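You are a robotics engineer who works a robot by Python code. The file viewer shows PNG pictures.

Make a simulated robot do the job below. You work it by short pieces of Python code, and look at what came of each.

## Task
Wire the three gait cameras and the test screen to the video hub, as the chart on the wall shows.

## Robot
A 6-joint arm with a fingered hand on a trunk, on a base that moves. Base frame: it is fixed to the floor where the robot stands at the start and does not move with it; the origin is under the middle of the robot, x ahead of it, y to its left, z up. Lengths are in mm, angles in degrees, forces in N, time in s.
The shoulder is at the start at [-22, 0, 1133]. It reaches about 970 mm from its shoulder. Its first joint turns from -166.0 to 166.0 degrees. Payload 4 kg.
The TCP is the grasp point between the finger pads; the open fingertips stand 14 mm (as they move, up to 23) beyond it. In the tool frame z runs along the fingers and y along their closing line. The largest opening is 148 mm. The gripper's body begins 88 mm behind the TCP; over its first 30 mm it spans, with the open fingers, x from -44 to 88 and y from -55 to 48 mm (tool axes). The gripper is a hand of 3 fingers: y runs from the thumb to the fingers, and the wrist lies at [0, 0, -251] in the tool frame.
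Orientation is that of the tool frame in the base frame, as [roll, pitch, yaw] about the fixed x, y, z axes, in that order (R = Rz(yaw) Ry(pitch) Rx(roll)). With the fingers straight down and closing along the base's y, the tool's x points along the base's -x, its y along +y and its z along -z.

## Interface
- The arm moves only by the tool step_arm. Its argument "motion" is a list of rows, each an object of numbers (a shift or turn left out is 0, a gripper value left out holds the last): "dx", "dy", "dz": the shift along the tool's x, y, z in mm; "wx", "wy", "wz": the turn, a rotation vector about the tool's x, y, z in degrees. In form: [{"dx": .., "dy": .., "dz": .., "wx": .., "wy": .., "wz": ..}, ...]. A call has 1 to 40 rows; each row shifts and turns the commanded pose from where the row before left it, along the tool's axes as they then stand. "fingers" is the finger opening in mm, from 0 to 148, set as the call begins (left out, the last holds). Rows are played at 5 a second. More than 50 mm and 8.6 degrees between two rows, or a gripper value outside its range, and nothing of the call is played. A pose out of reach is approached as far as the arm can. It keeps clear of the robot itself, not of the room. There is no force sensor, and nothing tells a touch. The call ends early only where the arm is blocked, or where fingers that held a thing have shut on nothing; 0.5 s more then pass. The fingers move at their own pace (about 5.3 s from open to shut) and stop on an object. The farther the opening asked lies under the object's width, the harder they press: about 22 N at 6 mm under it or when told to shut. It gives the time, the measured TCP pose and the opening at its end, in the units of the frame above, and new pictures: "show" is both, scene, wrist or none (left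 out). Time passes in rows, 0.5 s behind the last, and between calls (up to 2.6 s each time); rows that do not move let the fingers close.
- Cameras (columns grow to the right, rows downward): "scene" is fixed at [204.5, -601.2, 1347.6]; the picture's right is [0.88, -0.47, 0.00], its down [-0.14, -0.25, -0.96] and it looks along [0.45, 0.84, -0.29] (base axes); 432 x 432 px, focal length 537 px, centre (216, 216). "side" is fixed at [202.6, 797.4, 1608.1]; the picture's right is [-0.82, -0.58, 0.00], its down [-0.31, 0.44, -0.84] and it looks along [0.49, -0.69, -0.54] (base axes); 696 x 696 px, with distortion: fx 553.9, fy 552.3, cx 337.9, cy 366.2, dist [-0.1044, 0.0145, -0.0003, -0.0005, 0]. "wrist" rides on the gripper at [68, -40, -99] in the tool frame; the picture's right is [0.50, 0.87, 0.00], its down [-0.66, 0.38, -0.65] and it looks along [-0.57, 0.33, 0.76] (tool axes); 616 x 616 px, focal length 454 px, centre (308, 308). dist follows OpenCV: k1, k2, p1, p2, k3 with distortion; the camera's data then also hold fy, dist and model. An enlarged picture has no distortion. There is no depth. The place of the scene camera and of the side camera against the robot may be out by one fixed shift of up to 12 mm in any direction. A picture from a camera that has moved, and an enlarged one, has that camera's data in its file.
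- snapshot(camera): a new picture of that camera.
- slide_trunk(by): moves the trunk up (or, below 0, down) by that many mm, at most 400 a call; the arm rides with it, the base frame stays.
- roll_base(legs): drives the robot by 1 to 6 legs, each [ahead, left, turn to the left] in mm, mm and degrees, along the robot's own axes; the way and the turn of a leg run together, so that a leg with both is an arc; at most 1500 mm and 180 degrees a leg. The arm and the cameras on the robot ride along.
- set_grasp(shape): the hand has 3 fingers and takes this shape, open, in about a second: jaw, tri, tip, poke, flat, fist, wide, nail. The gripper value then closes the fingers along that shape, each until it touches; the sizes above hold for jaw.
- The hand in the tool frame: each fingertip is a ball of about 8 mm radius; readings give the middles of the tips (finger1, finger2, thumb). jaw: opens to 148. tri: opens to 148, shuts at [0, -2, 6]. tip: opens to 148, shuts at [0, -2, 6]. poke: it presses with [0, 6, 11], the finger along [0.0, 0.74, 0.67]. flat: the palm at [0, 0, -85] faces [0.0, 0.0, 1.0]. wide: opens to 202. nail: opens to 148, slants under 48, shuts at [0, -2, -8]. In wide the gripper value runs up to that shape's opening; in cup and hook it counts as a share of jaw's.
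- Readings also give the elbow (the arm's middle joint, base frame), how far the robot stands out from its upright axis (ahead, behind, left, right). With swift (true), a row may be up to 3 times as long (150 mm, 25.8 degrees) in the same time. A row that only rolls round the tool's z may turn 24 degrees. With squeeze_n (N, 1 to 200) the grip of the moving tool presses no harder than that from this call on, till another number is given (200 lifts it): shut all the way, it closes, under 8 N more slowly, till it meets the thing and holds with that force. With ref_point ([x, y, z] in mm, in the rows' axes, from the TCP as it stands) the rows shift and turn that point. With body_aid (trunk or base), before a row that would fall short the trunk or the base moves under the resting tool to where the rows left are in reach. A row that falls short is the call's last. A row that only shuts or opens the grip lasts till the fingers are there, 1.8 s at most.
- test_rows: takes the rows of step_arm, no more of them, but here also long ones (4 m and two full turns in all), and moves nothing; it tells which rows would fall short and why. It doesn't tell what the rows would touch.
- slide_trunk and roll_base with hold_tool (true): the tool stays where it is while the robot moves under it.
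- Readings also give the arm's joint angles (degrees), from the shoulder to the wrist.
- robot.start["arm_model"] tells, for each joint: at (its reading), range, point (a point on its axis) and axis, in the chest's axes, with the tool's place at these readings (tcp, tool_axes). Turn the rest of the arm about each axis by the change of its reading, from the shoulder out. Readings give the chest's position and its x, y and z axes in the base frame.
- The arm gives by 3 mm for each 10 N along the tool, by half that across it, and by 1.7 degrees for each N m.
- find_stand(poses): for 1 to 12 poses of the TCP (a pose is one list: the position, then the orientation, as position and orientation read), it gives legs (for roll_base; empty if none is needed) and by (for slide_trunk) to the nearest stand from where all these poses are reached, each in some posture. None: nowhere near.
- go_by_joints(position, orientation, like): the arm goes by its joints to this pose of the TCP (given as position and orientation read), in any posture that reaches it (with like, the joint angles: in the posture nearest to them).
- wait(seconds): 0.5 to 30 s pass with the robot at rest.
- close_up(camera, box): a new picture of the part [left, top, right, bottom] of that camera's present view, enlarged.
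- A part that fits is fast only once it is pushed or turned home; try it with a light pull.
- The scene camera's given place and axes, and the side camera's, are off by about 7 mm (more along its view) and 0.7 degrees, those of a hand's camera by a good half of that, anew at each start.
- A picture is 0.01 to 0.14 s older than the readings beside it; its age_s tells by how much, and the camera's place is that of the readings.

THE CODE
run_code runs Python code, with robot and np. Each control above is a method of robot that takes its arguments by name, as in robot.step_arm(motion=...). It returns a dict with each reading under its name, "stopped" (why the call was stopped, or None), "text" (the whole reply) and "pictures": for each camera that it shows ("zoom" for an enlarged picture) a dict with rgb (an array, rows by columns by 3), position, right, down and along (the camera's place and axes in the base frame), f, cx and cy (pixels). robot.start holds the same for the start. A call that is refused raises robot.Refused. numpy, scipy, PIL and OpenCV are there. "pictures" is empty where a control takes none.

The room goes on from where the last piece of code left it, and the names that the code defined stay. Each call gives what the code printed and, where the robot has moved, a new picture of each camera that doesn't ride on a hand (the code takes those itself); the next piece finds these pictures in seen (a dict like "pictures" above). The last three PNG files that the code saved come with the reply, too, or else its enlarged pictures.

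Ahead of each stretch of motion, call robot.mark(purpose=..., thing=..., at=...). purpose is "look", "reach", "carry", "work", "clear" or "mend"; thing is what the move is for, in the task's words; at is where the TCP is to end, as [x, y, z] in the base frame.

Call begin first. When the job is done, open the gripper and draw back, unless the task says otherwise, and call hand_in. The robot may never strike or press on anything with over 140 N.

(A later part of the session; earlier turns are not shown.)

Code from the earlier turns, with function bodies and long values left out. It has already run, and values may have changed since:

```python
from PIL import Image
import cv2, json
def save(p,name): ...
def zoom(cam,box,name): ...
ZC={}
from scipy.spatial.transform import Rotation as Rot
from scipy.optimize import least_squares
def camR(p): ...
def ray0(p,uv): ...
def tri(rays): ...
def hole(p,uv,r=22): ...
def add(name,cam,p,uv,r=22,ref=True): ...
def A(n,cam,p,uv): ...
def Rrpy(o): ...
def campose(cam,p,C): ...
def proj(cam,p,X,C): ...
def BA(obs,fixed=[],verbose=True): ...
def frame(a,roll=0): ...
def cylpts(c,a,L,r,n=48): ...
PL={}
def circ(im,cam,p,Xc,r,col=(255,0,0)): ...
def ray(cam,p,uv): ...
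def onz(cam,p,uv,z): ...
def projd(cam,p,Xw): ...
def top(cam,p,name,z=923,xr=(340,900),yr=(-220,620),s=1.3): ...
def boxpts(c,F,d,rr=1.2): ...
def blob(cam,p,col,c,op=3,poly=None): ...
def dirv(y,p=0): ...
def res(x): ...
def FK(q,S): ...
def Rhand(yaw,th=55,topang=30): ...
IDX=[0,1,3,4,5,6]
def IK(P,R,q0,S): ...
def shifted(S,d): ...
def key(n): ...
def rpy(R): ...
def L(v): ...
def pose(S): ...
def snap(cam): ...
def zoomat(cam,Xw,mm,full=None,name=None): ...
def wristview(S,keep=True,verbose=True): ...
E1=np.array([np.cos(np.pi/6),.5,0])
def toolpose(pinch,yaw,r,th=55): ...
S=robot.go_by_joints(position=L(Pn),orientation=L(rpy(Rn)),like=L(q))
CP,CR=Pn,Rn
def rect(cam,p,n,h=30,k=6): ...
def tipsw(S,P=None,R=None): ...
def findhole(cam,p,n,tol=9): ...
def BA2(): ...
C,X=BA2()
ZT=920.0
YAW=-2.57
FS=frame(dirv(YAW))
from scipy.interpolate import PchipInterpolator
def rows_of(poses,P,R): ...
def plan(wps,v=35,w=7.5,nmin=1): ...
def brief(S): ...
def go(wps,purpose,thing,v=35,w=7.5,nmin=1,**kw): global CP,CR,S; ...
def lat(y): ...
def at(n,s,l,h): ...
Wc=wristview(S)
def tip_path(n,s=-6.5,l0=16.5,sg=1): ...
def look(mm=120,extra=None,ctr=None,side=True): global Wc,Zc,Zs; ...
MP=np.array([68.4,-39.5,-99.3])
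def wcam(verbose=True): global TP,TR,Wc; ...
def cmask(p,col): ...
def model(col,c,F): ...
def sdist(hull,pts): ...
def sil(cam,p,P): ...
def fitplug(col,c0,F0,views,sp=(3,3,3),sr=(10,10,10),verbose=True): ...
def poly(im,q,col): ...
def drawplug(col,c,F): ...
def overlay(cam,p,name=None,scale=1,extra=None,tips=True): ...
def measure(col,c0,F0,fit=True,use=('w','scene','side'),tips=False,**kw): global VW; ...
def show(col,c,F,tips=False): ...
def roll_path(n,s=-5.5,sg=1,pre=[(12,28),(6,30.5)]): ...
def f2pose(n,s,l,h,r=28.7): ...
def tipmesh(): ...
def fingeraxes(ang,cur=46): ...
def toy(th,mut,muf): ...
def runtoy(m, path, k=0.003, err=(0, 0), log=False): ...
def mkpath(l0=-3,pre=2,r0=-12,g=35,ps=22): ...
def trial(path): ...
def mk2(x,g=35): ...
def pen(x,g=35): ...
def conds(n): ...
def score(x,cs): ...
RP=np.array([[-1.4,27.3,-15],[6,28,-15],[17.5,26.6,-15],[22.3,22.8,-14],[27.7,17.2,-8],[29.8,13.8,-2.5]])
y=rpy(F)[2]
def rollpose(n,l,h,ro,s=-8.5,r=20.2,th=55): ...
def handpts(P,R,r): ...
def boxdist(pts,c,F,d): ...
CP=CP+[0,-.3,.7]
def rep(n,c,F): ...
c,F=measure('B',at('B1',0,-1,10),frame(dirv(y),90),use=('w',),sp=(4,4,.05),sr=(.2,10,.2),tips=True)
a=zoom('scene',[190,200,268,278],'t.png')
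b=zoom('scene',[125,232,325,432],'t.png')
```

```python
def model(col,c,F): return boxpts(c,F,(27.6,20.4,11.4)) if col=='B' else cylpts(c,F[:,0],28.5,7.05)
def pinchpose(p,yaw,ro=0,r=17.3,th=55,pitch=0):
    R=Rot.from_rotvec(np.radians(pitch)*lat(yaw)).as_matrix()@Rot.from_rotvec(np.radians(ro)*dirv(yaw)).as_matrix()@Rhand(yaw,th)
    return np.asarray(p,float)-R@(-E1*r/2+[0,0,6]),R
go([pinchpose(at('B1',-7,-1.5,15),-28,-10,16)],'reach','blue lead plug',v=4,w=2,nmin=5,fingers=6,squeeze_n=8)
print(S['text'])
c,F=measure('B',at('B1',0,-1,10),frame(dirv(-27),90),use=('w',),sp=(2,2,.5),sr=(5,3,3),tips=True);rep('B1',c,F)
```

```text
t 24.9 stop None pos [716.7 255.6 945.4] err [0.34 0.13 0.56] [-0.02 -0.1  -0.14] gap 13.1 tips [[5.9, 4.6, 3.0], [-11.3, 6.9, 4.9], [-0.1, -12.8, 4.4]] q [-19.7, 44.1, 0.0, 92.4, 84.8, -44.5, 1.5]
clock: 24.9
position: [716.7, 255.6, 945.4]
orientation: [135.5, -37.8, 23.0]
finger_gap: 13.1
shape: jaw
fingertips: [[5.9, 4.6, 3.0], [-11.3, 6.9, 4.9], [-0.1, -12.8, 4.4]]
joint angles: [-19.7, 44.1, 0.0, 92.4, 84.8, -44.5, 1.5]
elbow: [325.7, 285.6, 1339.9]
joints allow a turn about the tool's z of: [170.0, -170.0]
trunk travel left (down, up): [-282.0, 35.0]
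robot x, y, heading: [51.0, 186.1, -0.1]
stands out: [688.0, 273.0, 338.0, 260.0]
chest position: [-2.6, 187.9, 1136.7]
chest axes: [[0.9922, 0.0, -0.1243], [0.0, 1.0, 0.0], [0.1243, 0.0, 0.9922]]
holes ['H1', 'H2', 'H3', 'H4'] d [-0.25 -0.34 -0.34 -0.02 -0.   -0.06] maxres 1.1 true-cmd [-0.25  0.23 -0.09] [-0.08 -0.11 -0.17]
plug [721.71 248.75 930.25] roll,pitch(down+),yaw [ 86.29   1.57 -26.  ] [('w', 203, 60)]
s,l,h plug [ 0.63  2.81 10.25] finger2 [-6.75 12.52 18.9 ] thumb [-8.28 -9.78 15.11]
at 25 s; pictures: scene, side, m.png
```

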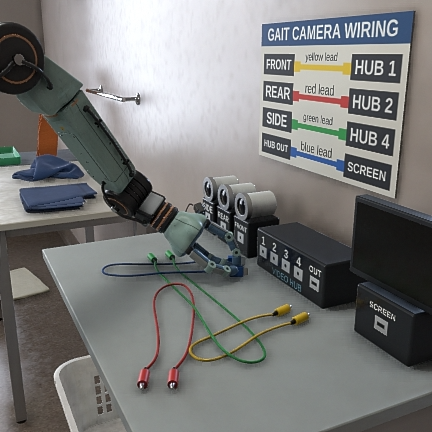

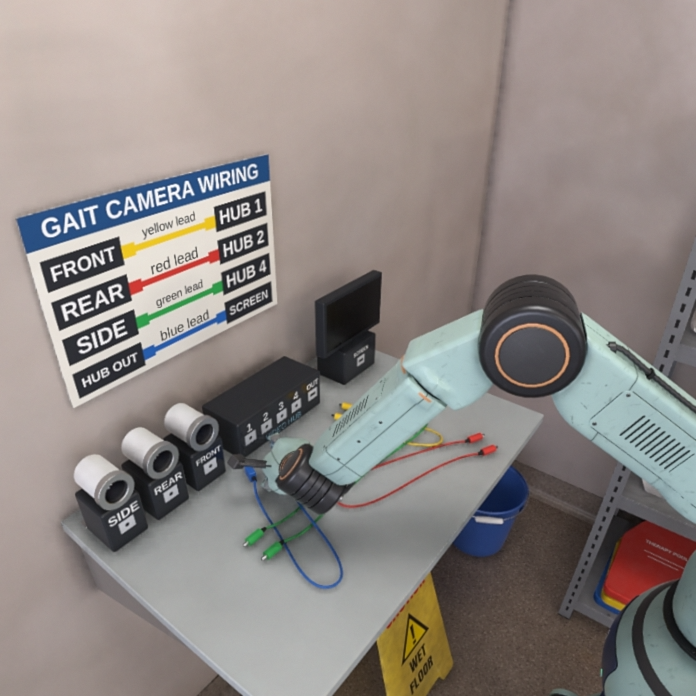

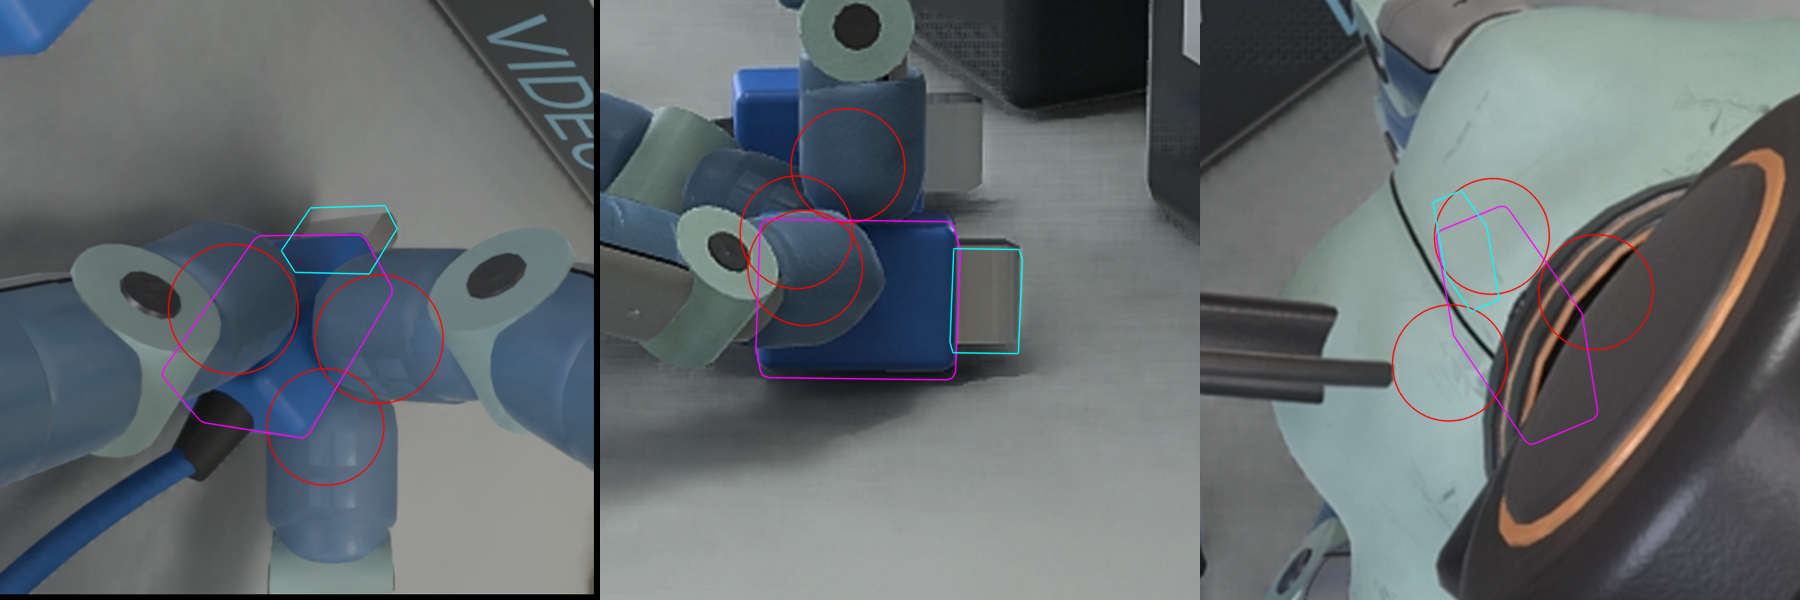

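```python
def checkq(wps,**kw):
    out,rows=plan(wps,**kw);q=S['joint angles'];qs=[]
    for p,r in out: q,e=IK(p,r,q,S);qs.append(q[IDX])
    qs=np.array(qs);print('n',len(rows),'q end',qs[-1].round(0),'min',qs.min(0).round(0),'max',qs.max(0).round(0),'min|J6|',np.abs(qs[:,4]).min().round(0))
c=at('B1',0.3,-1.5,11);F=frame(dirv(-27),82)
HC,HF=TR.T@(c-TP),TR.T@F
wp=[pinchpose(at('B1',-9,-4,35),-26,0,16),pinchpose(at('B1',-14,-12,58),-22,50,16)]
checkq(wp)
go(wp,'carry','blue lead plug',v=10,w=6)
c,F=measure('B',CP+CR@HC,CR@HF,fit=False,tips=True)
a=zoom('scene',[90,180,290,380],'t.png');b=zoom('side',[210,420,400,610],'t.png')
Image.fromarray(np.hstack([cv2.resize(np.asarray(a['rgb']),(696,696),interpolation=cv2.INTER_CUBIC),b['rgb']]).astype(np.uint8)).save('t.png')
```

```text
n 10 q end [ -4.  35. 116.  -3. -47. 116.] min [-19.  33.  94.  -3. -47.   3.] max [ -4.  43. 116.  83. -31. 116.] min|J6| 31.0
t 27.6 stop None pos [700.3 242.  982.8] err [-0.97  0.62 -1.62] [-0.06 -0.03 -0.05] gap 11.6 tips [[2.0, 0.7, 1.5], [-11.3, 6.9, 4.9], [-0.1, -12.8, 4.4]] q [-3.7, 35.1, 0.0, 116.3, -2.8, -46.9, 116.0]
holes ['FRONT', 'H1', 'H2', 'H3', 'H4'] d [ 0.09 -0.53  0.    0.09  0.2   0.11] maxres 3.5 true-cmd [-0.1   0.06  0.46] [-0.19 -0.22 -0.14]
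at 28 s; pictures: scene, side, m.png, t.png
```

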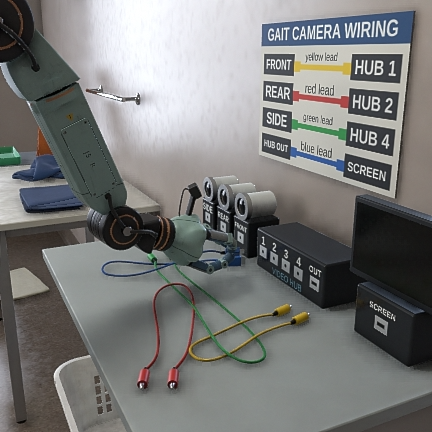

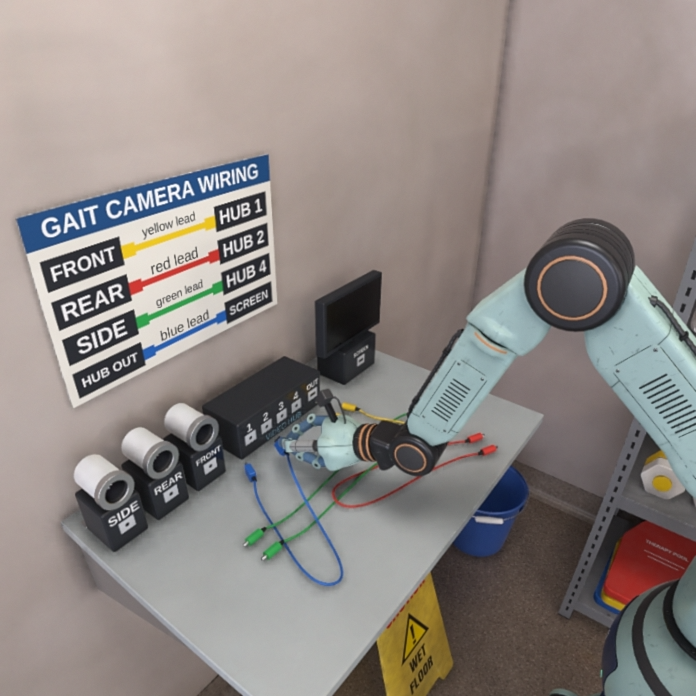

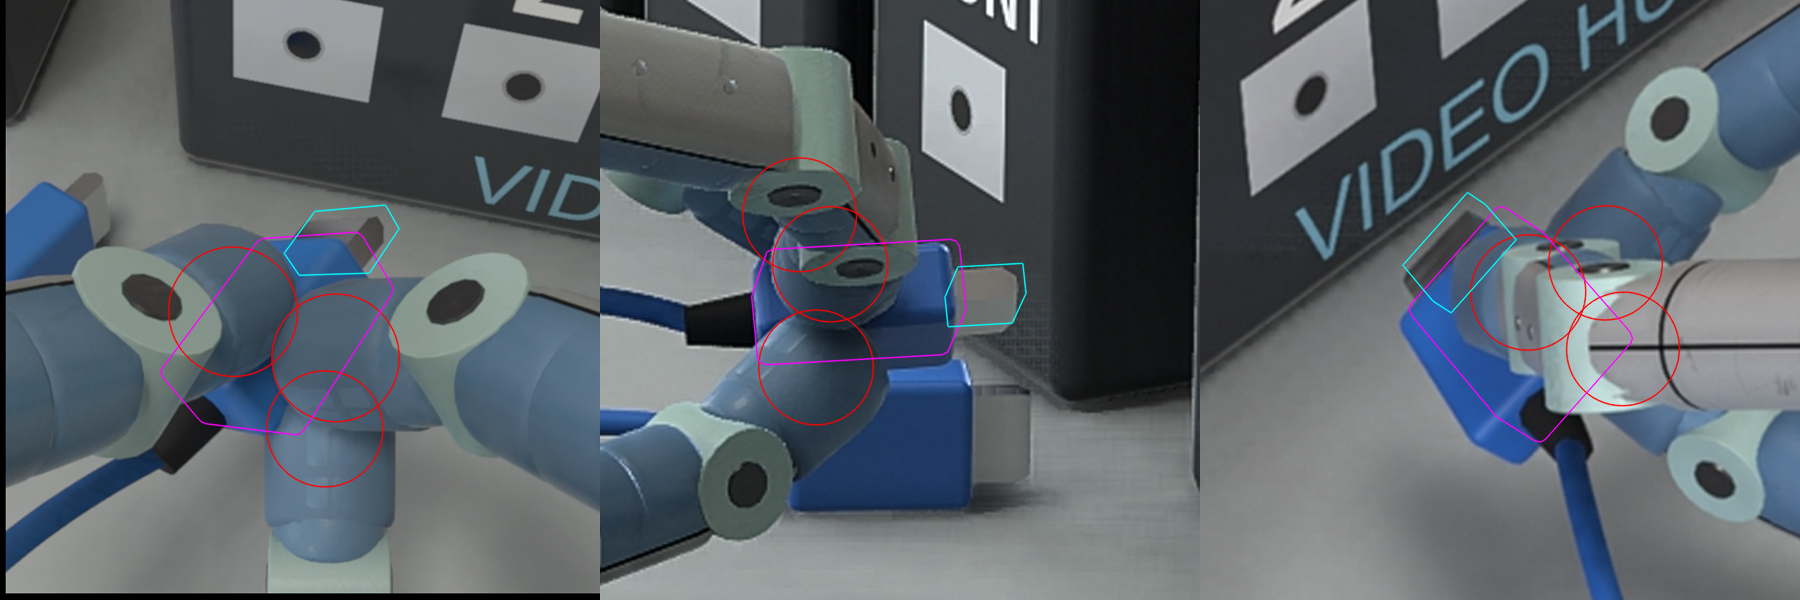

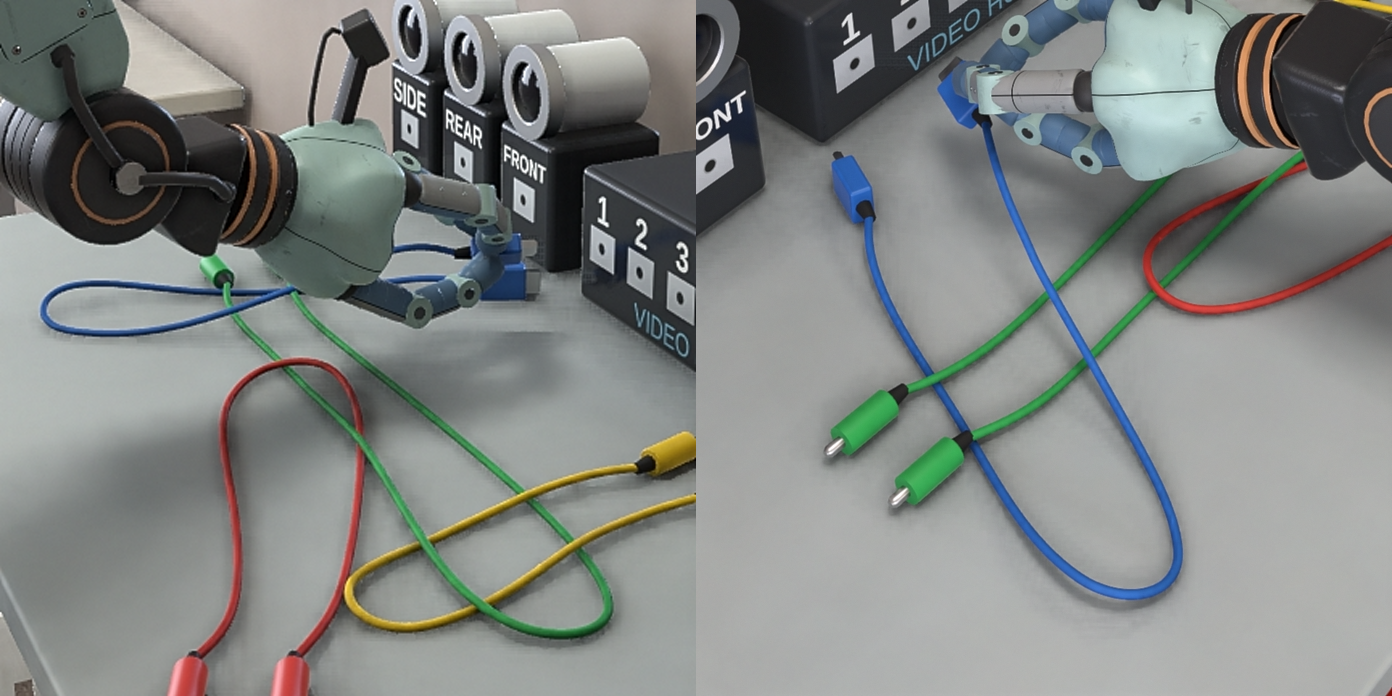

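```python
c0=CP+CR@HC;F0=CR@HF
c,F=fitplug('B',c0-3.5*F0[:,1],F0,VW,sp=(3,3,3),sr=(15,10,10))
show('B',c,F,False)
for t in tipsw(S,TP,TR): print(F.T@(t-c))
hp=handpts(TP,TR,[3,13.1,13.1]);print('lowest finger axis',hp[:,2].min()-ZT)
a=zoomat('scene',c-[30,0,10],130);b=zoomat('side',c-[30,0,10],130)
def dh(im,cam,p):
    for k in range(3):
        for j in(0,8,16,23): circ(im,cam,p,hp[24*k+j],9,(255,255,0))
Image.fromarray(np.hstack([cv2.resize(overlay('scene',a,None,2,dh,False),(900,900)),cv2.resize(overlay('side',b,None,1,dh,False),(900,900))])).save('t.png')
```

```text
plug [713.96 250.44 972.61] roll,pitch(down+),yaw [137.98  -4.22 -25.86] [('w', 154, 52), ('scene', 170, 21), ('side', 222, 110)]
[-4.17 19.35 -0.7 ]
[-7.16 10.32 10.98]
[ -7.39  11.33 -11.67]
lowest finger axis 38.97263146629905
at 28 s; pictures: m.png, t.png
```

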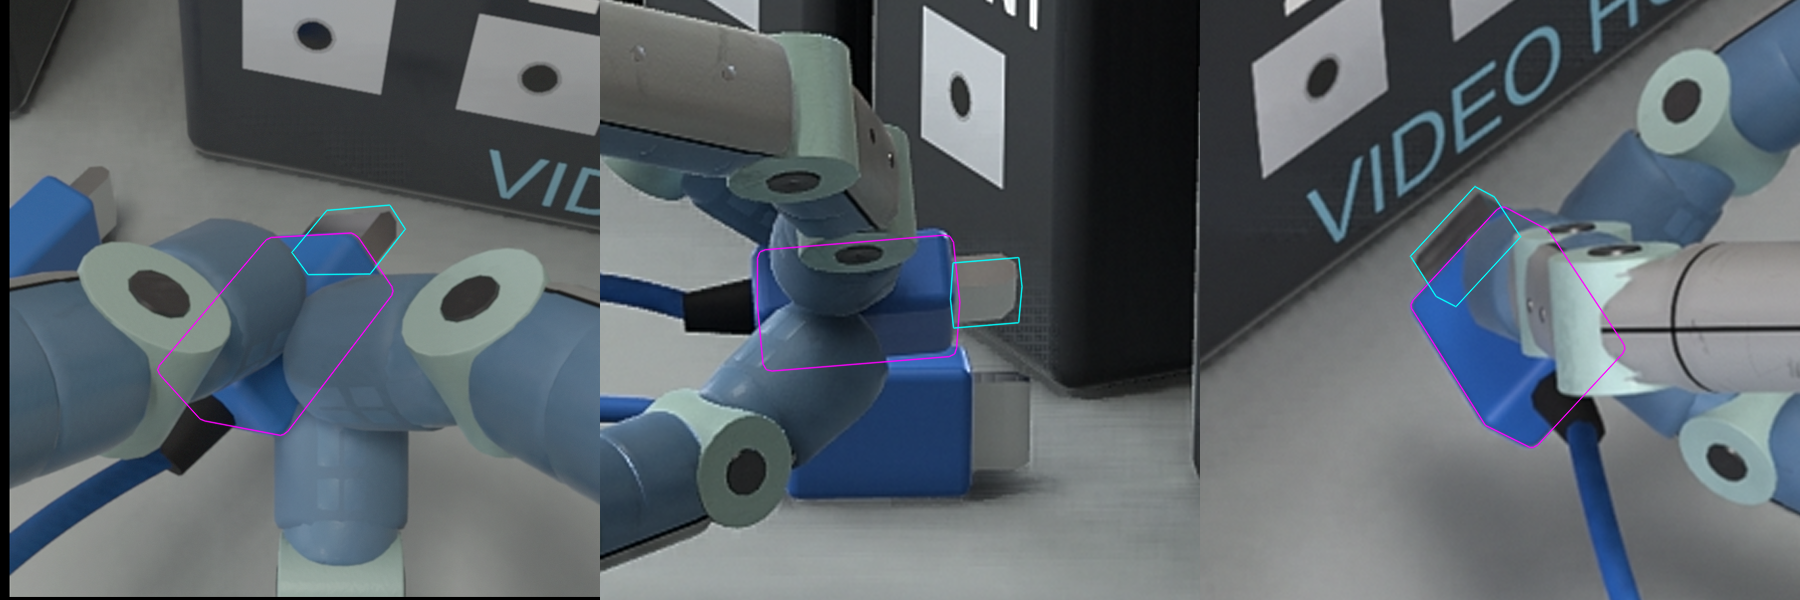

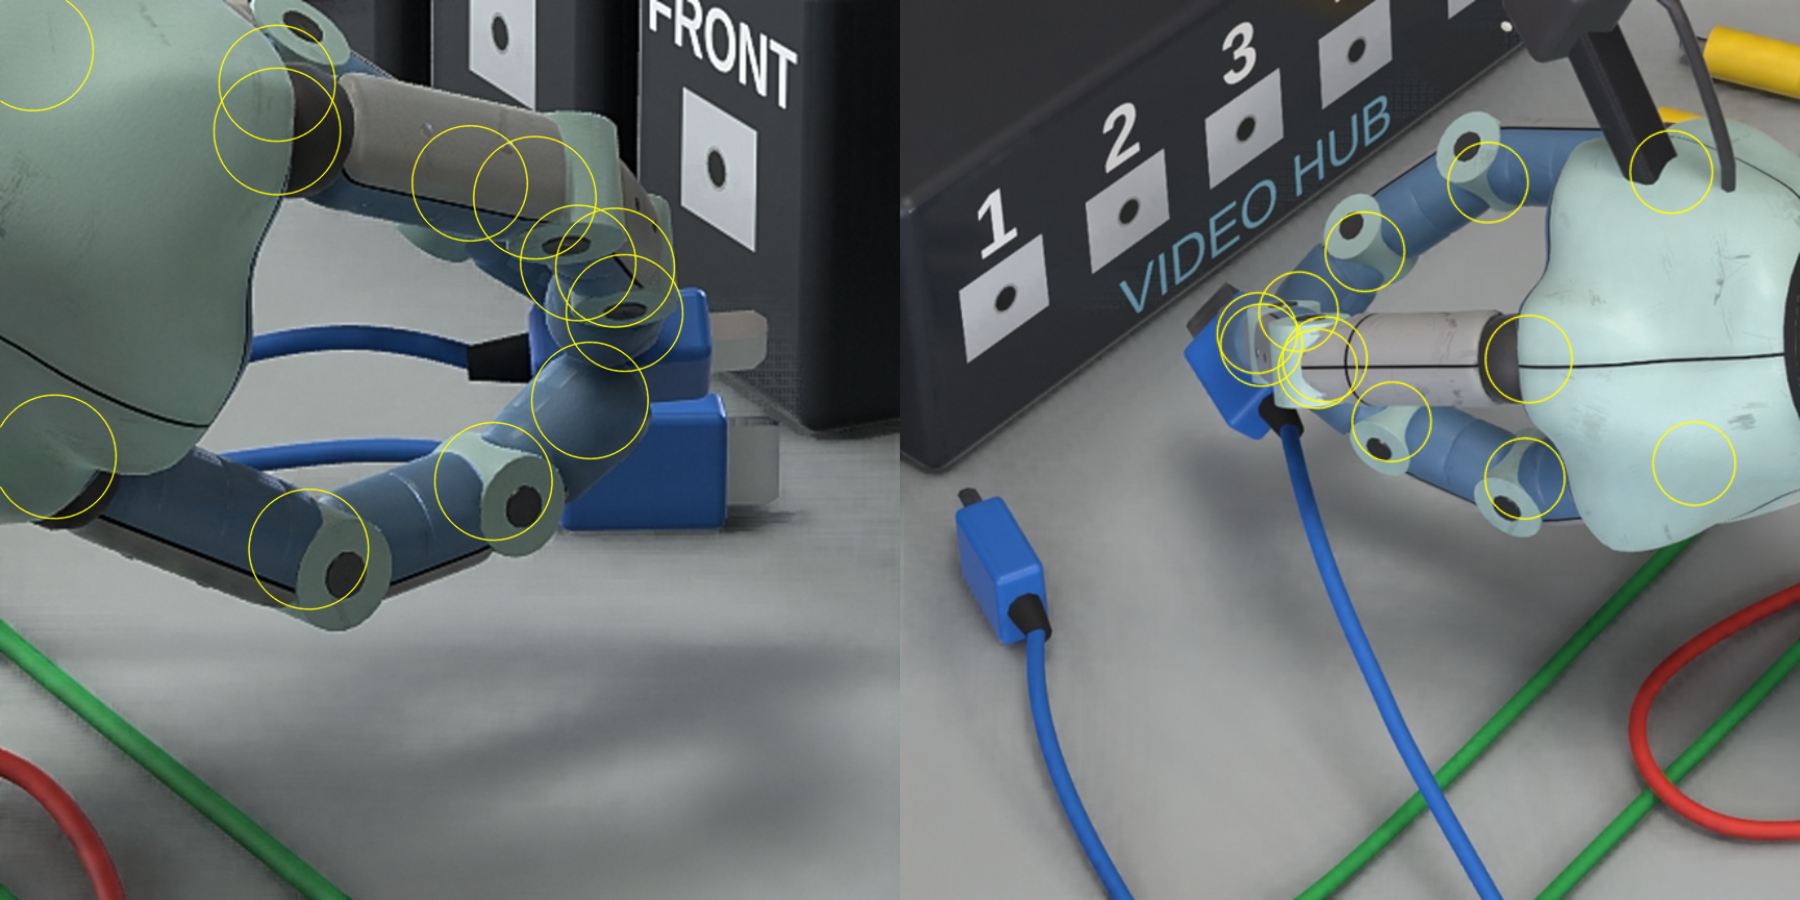

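```python
HC,HF=TR.T@(c-TP),TR.T@F
TIP={'B':23.0,'Y':23.6,'R':23.6,'G':23.6}
def sockpose(n,d,col,roll=0,pitch=0,yaw=0,dl=0,dz=0):
    # tool pose that puts the held plug's tip d mm into socket n
    Fd=Rrpy([roll,pitch,YAW+yaw]);cd=X[n]+FS@[d,dl,dz]-TIP[col]*Fd[:,0];R=Fd@HF.T
    return cd-R@HC,R
for ro,pi in[(172,6),(170,6),(173,7),(168,5)]:
    P,R=sockpose('SCR',0,'B',ro,pi);hp=handpts(P,R,[3,13.1,13.1])
    print(ro,pi,'lowest axis',hp[:,2].min()-ZT,'panel',((X['SCR']-hp)@FS[:,0]).min(),'palm',P+R@[0,0,-88],'wrist',P+R@[0,0,-251],'cam',P+R@MP)
wp=[sockpose('H4',-50,'B',150,1,-14,dz=35),sockpose('SCR',-30,'B',168,6,-2,dl=30,dz=20),sockpose('SCR',-7,'B',171,6.5,dz=2)]
checkq(wp,v=25,w=5)
print(robot.test_rows(motion=plan(wp,25,5)[1])['text'])
```

```text
172 6 lowest axis 14.732163391651284 panel 22.73940669024526 palm [ 673.49 -158.68  979.62] wrist [ 546.73 -258.   1004.84] cam [ 697.24 -189.89 1049.11]
170 6 lowest axis 15.847970227725227 panel 22.677892354731775 palm [ 673.78 -158.31  982.22] wrist [ 547.42 -257.15 1011.08] cam [ 697.75 -187.01 1052.71]
173 7 lowest axis 15.55043981949757 panel 22.682550551824324 palm [ 673.68 -158.85  979.98] wrist [ 547.15 -258.37 1005.51] cam [ 698.52 -191.36 1048.48]
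168 5 lowest axis 15.654077617849453 panel 22.72312258241859 palm [ 673.66 -157.84  983.15] wrist [ 547.16 -256.05 1013.5 ] cam [ 696.59 -183.93 1054.99]
n 15 q end [ 40.  72.  47. -88. -77. 206.] min [ -3.  34.  47. -88. -77. 118.] max [ 40.  72. 116.  -6. -47. 206.] min|J6| 47.0
would fall short: row 10, 11, 12, 13, 14 (row 10: joint 6 at its end (1 is at the shoulder); short by 30.0 mm and 4.0 degrees; another posture of the arm reaches the last pose; with body_aid the robot looks for a place from which the rows are in reach)
fingertips at the last pose, as now bent (base frame): [[737.0, -107.0, 969.0], [733.0, -99.0, 956.0], [736.0, -96.0, 979.0]]
at 28 s; pictures: scene, side
```

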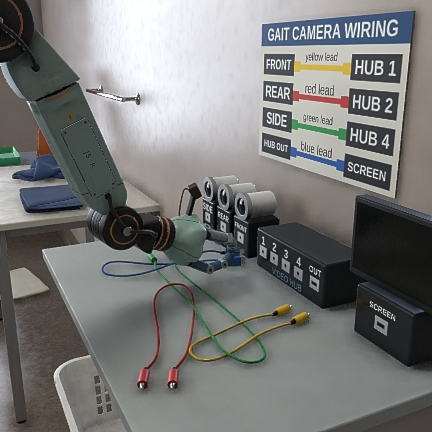

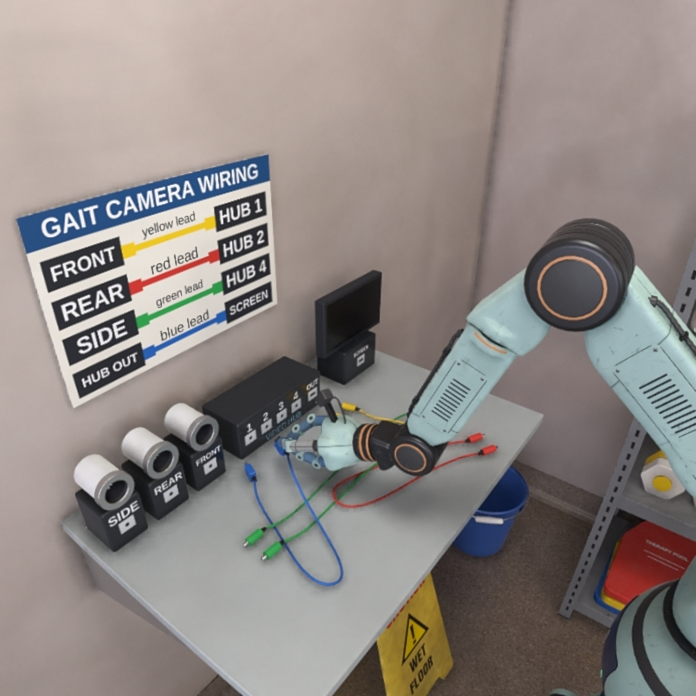

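```python
def flipplan(Pe,Re,qlike,via,n=24):
    qa,_=IK(CP,CR,S['joint angles'],S);qb,e=IK(Pe,Re,qlike,S)
    Ps=np.array([CP]+list(via)+[Pe]);d=np.r_[0,np.cumsum(np.linalg.norm(np.diff(Ps,axis=0),axis=1))];f=PchipInterpolator(d/d[-1],Ps)
    wps=[];q=qa.copy()
    for t in np.linspace(0,1,n+1)[1:]:
        q[4:]=qa[4:]+(qb[4:]-qa[4:])*t
        def res(v): q[[0,1,3]]=v;return FK(q,S)[0]-f(t)
        q[[0,1,3]]=least_squares(res,q[[0,1,3]]).x;u,s_,vt=np.linalg.svd(FK(q,S)[1]);wps.append((f(t),u@vt))
    wps[-1]=(Pe,Re);return wps
def clear(wps,r,**kw):
    out,rows=plan(wps,**kw);m=[]
    for P,R in out:
        hp=handpts(P,R,r);m.append([hp[:,2].min()-ZT,((X['SCR']-hp)@FS[:,0]).min(),(P+R@MP)[2]-ZT,(X['SCR']-P-R@MP)@FS[:,0],(P+R@[0,0,-251])[2]-ZT])
    print('min finger height, finger-panel, cam height, cam-panel, wrist height',np.min(m,0))
Pe,Re=sockpose('SCR',-22,'B',171,6.5,dz=14,dl=6)
wp=flipplan(Pe,Re,[40,72,0,47,92,77,26],[[695,130,1005],[705,0,1003]])+[sockpose('SCR',-8,'B',171,6.5,dz=3)]
checkq(wp,v=25,w=6);clear(wp,[3,13,13],v=25,w=6)
out,rows=plan(wp,25,6);q=S['joint angles']
for P,R in out[::2]:
    q,e=IK(P,R,q,S);print(P,q[IDX].round(0),np.round(rpy(R@HF)))
print(robot.test_rows(motion=rows)['text'])
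```

```text
n 18 q end [40. 72. 48. 92. 77. 26.] min [ -4.  27.  48.  -2. -45.  22.] max [ 41.  72. 116.  93.  78. 115.] min|J6| 0.0
min finger height, finger-panel, cam height, cam-panel, wrist height [ 19.03  30.66 134.53  68.24  92.86]
[700.77 237.1  985.63] [ -4.  35. 116.  -2. -45. 115.] [137.  -4. -26.]
[697.26 198.53 995.77] [ -3.  30. 114.   9. -31. 104.] [129.   1. -32.]
[ 695.07  142.78 1004.62] [  2.  27. 108.  25. -10.  89.] [123.  11. -38.]
[ 696.63   86.2  1004.76] [11. 29. 99. 41. 10. 73.] [124.  23. -39.]
[ 701.71   30.68 1003.82] [21. 34. 89. 56. 30. 58.] [134.  32. -32.]
[ 706.76  -15.29 1001.87] [30. 42. 81. 69. 47. 46.] [149.  32. -20.]
[712.16 -52.61 994.52] [36. 51. 72. 80. 61. 35.] [162.  25. -10.]
[717.55 -83.42 985.33] [40. 61. 62. 88. 72. 26.] [169.  14.  -4.]
[ 728.54 -102.81  973.76] [41. 70. 51. 92. 78. 24.] [171.   6.  -3.]
every row is in reach
fingertips at the last pose, as now bent (base frame): [[736.0, -106.0, 970.0], [732.0, -99.0, 957.0], [735.0, -96.0, 980.0]]
at 28 s; pictures: scene, side
```

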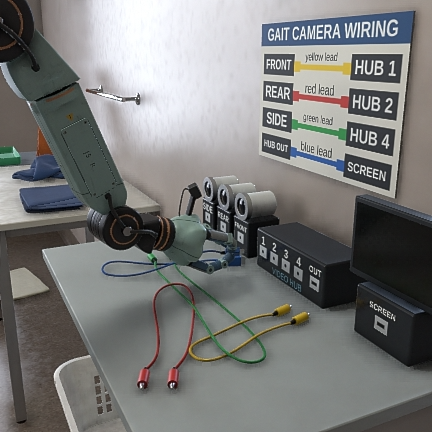

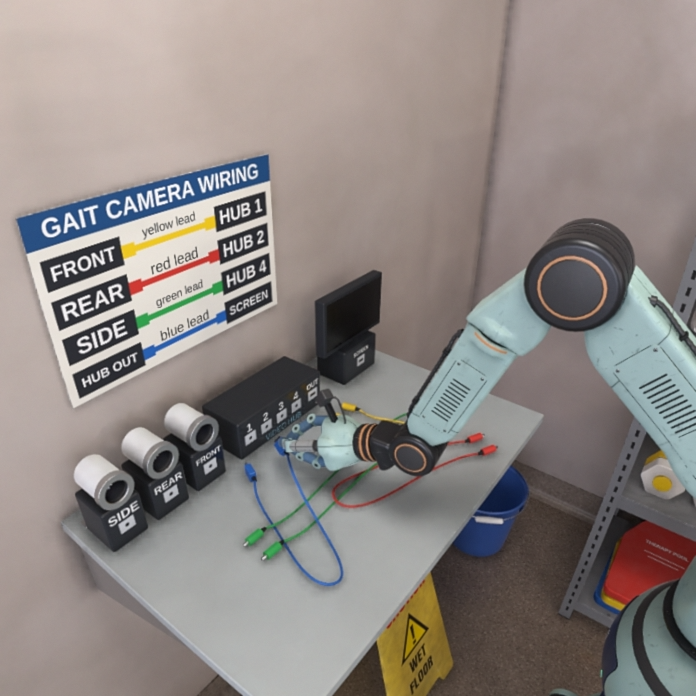

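```python
go(wp,'carry','blue lead plug to SCREEN',v=22,w=5.5)
c,F=measure('B',CP+CR@HC,CR@HF,use=('w','side'),sp=(2,2,2),sr=(8,8,8))
for t in tipsw(S,TP,TR): print(F.T@(t-c))
def tabletop():
    t=zoom('side',[130,266,560,696],'t.png');top('side',t,'t.png')
tabletop()
```

```text
t 32.1 stop None pos [ 733.  -103.9  970.2] err [-1.03  0.75  0.62] [ 0.06  0.3  -0.05] gap 11.7 tips [[1.4, 1.5, 0.7], [-11.3, 6.9, 4.9], [-0.1, -12.8, 4.4]] q [40.3, 71.3, 0.0, 48.4, 92.0, 77.3, 25.6]
holes ['H2', 'H4', 'OUT', 'SCR'] d [-0.64 -0.46  0.11  0.13  0.09  0.12] maxres 1.1 true-cmd [-0.65  0.76 -0.03] [-0.1   0.31 -0.21]
plug [739.99 -85.57 966.46] roll,pitch(down+),yaw [172.68   8.25  -2.93] [('w', 145, 53), ('side', 239, 153)]
[-4.23 19.81  0.72]
[-6.25 10.72 11.74]
[ -7.05  11.02 -10.91]
at 33 s; pictures: scene, side, m.png, t.png
```

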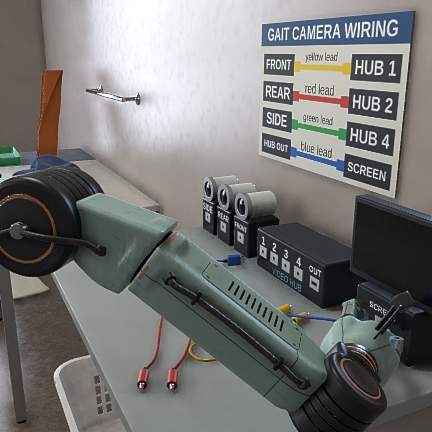

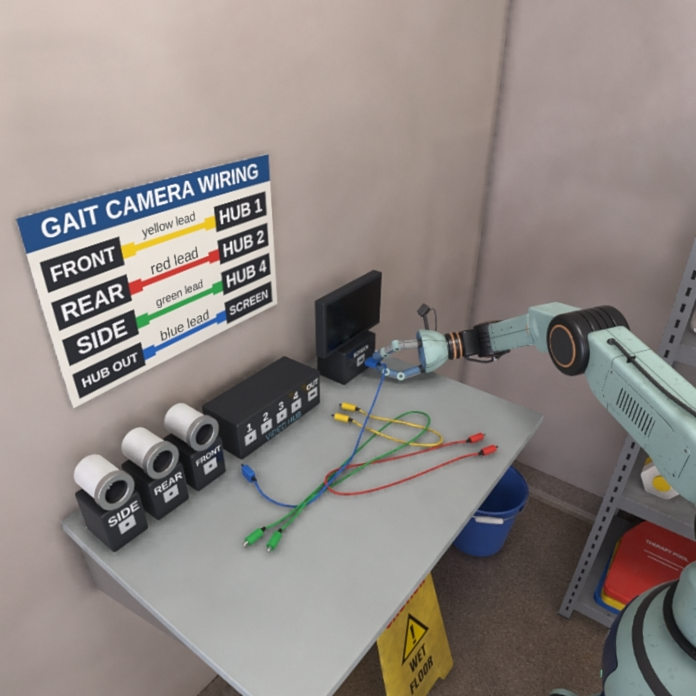

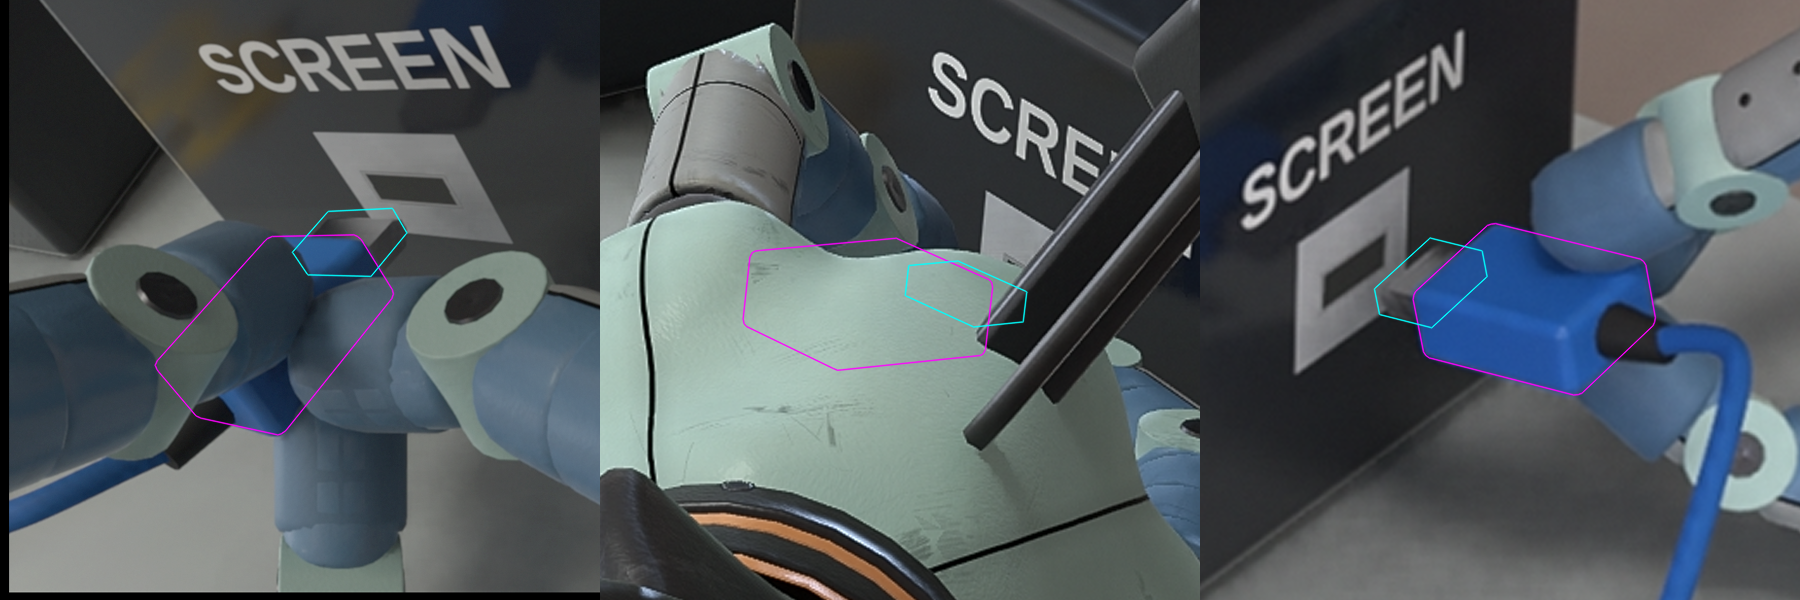

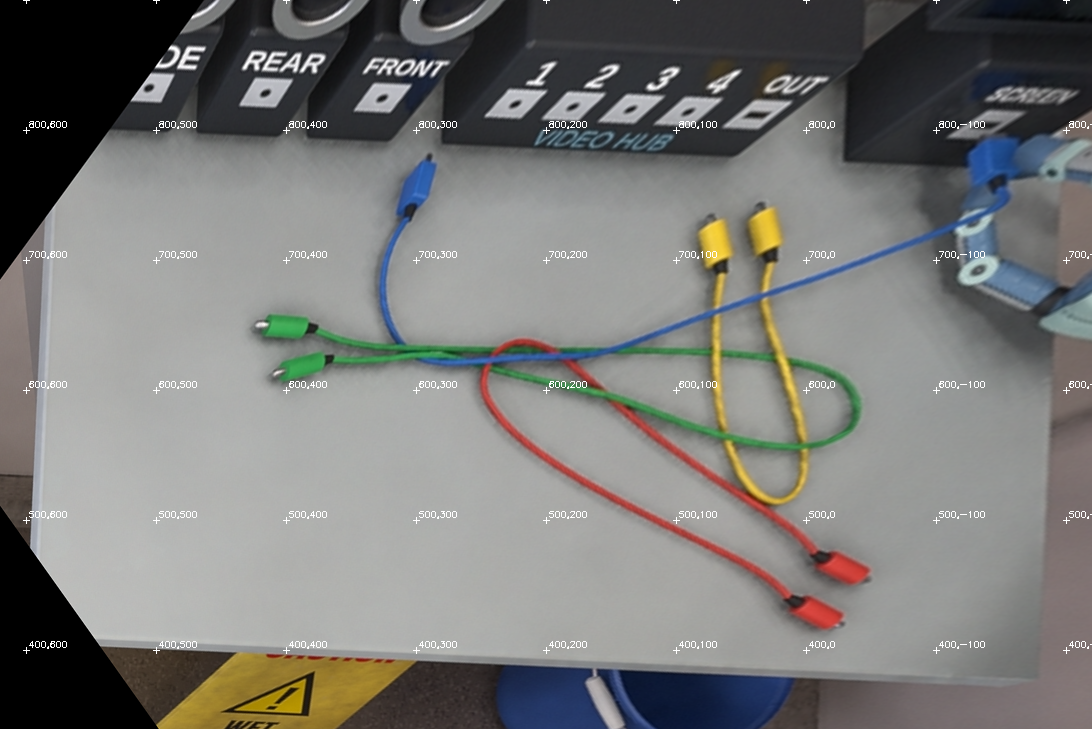

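```python
def rebase(c,F):
    global HC,HF
    HC,HF=CR.T@(c-CP),CR.T@F
def tiprel(n,col,c,F): 
    v=(c+TIP[col]*F[:,0]-X[n])@FS;print('tip in socket frame',v,'centre',(c-X[n])@FS,'angles',np.array(rpy(FS.T@F)));return v
def mouth(n,col=None,c=None,F=None,cams=('w','side'),mm=36):
    ims=[]
    for cam in cams:
        p=zoomat('wrist' if cam=='w' else cam,X[n]-4*FS[:,0],mm,Wc if cam=='w' else None)
        sc=p['f']/((X[n]-p['position'])@camR(p)[:,2]);uv=proj(cam,p,X[n]-4*FS[:,0],C);k=600/(mm*sc)
        M=np.array([[k,0,300-k*uv[0]+.5*k-.5],[0,k,300-k*uv[1]+.5*k-.5]])
        p2=dict(p,rgb=cv2.warpAffine(np.asarray(p['rgb']).astype(np.uint8),M,(600,600),flags=cv2.INTER_CUBIC),f=p['f']*k,cx=300+k*(p['cx']-uv[0]),cy=300+k*(p['cy']-uv[1]))
        ims.append(overlay(cam,p2,None,1,drawplug(col,c,F) if col else None,False))
    Image.fromarray(np.hstack(ims)).save('t.png')
rebase(c,F)
P,R=sockpose('SCR',-1.5,'B',173,7);print(handpts(P,R,[3,13.1,13.1])[:,2].min()-ZT)
go([(P,R)],'carry','blue lead plug to SCREEN',v=3,nmin=3)
c,F=measure('B',CP+CR@HC,CR@HF,use=('w','side'),sp=(1,1,1),sr=(3,3,3));tiprel('SCR','B',c,F)
mouth('SCR','B',c,F)
```

```text
13.921009513176273
t 33.7 stop None pos [ 739.5 -106.1  965.3] err [-2.2  -0.17 -0.37] [ 0.04 -0.12  0.25] gap 12.1 tips [[1.4, 1.5, 0.7], [-11.8, 5.9, 4.9], [-0.1, -12.8, 4.4]] q [40.2, 74.8, 0.0, 42.9, 92.9, 78.3, 26.7]
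holes ['H1', 'H2', 'H4', 'OUT'] d [-0.5   0.58 -0.07 -0.1   0.15  0.09] maxres 1.8 true-cmd [-1.12 -0.19 -0.24] [ 0.09 -0.16  0.04]
plug [746.99 -87.53 962.88] roll,pitch(down+),yaw [173.09   6.36  -2.11] [('w', 136, 39), ('side', 239, 141)]
tip in socket frame [-2.06 -0.57  0.37] centre [-24.92  -0.75   2.91] angles [173.09   6.36   0.46]
at 34 s; pictures: scene, side, m.png, t.png
```

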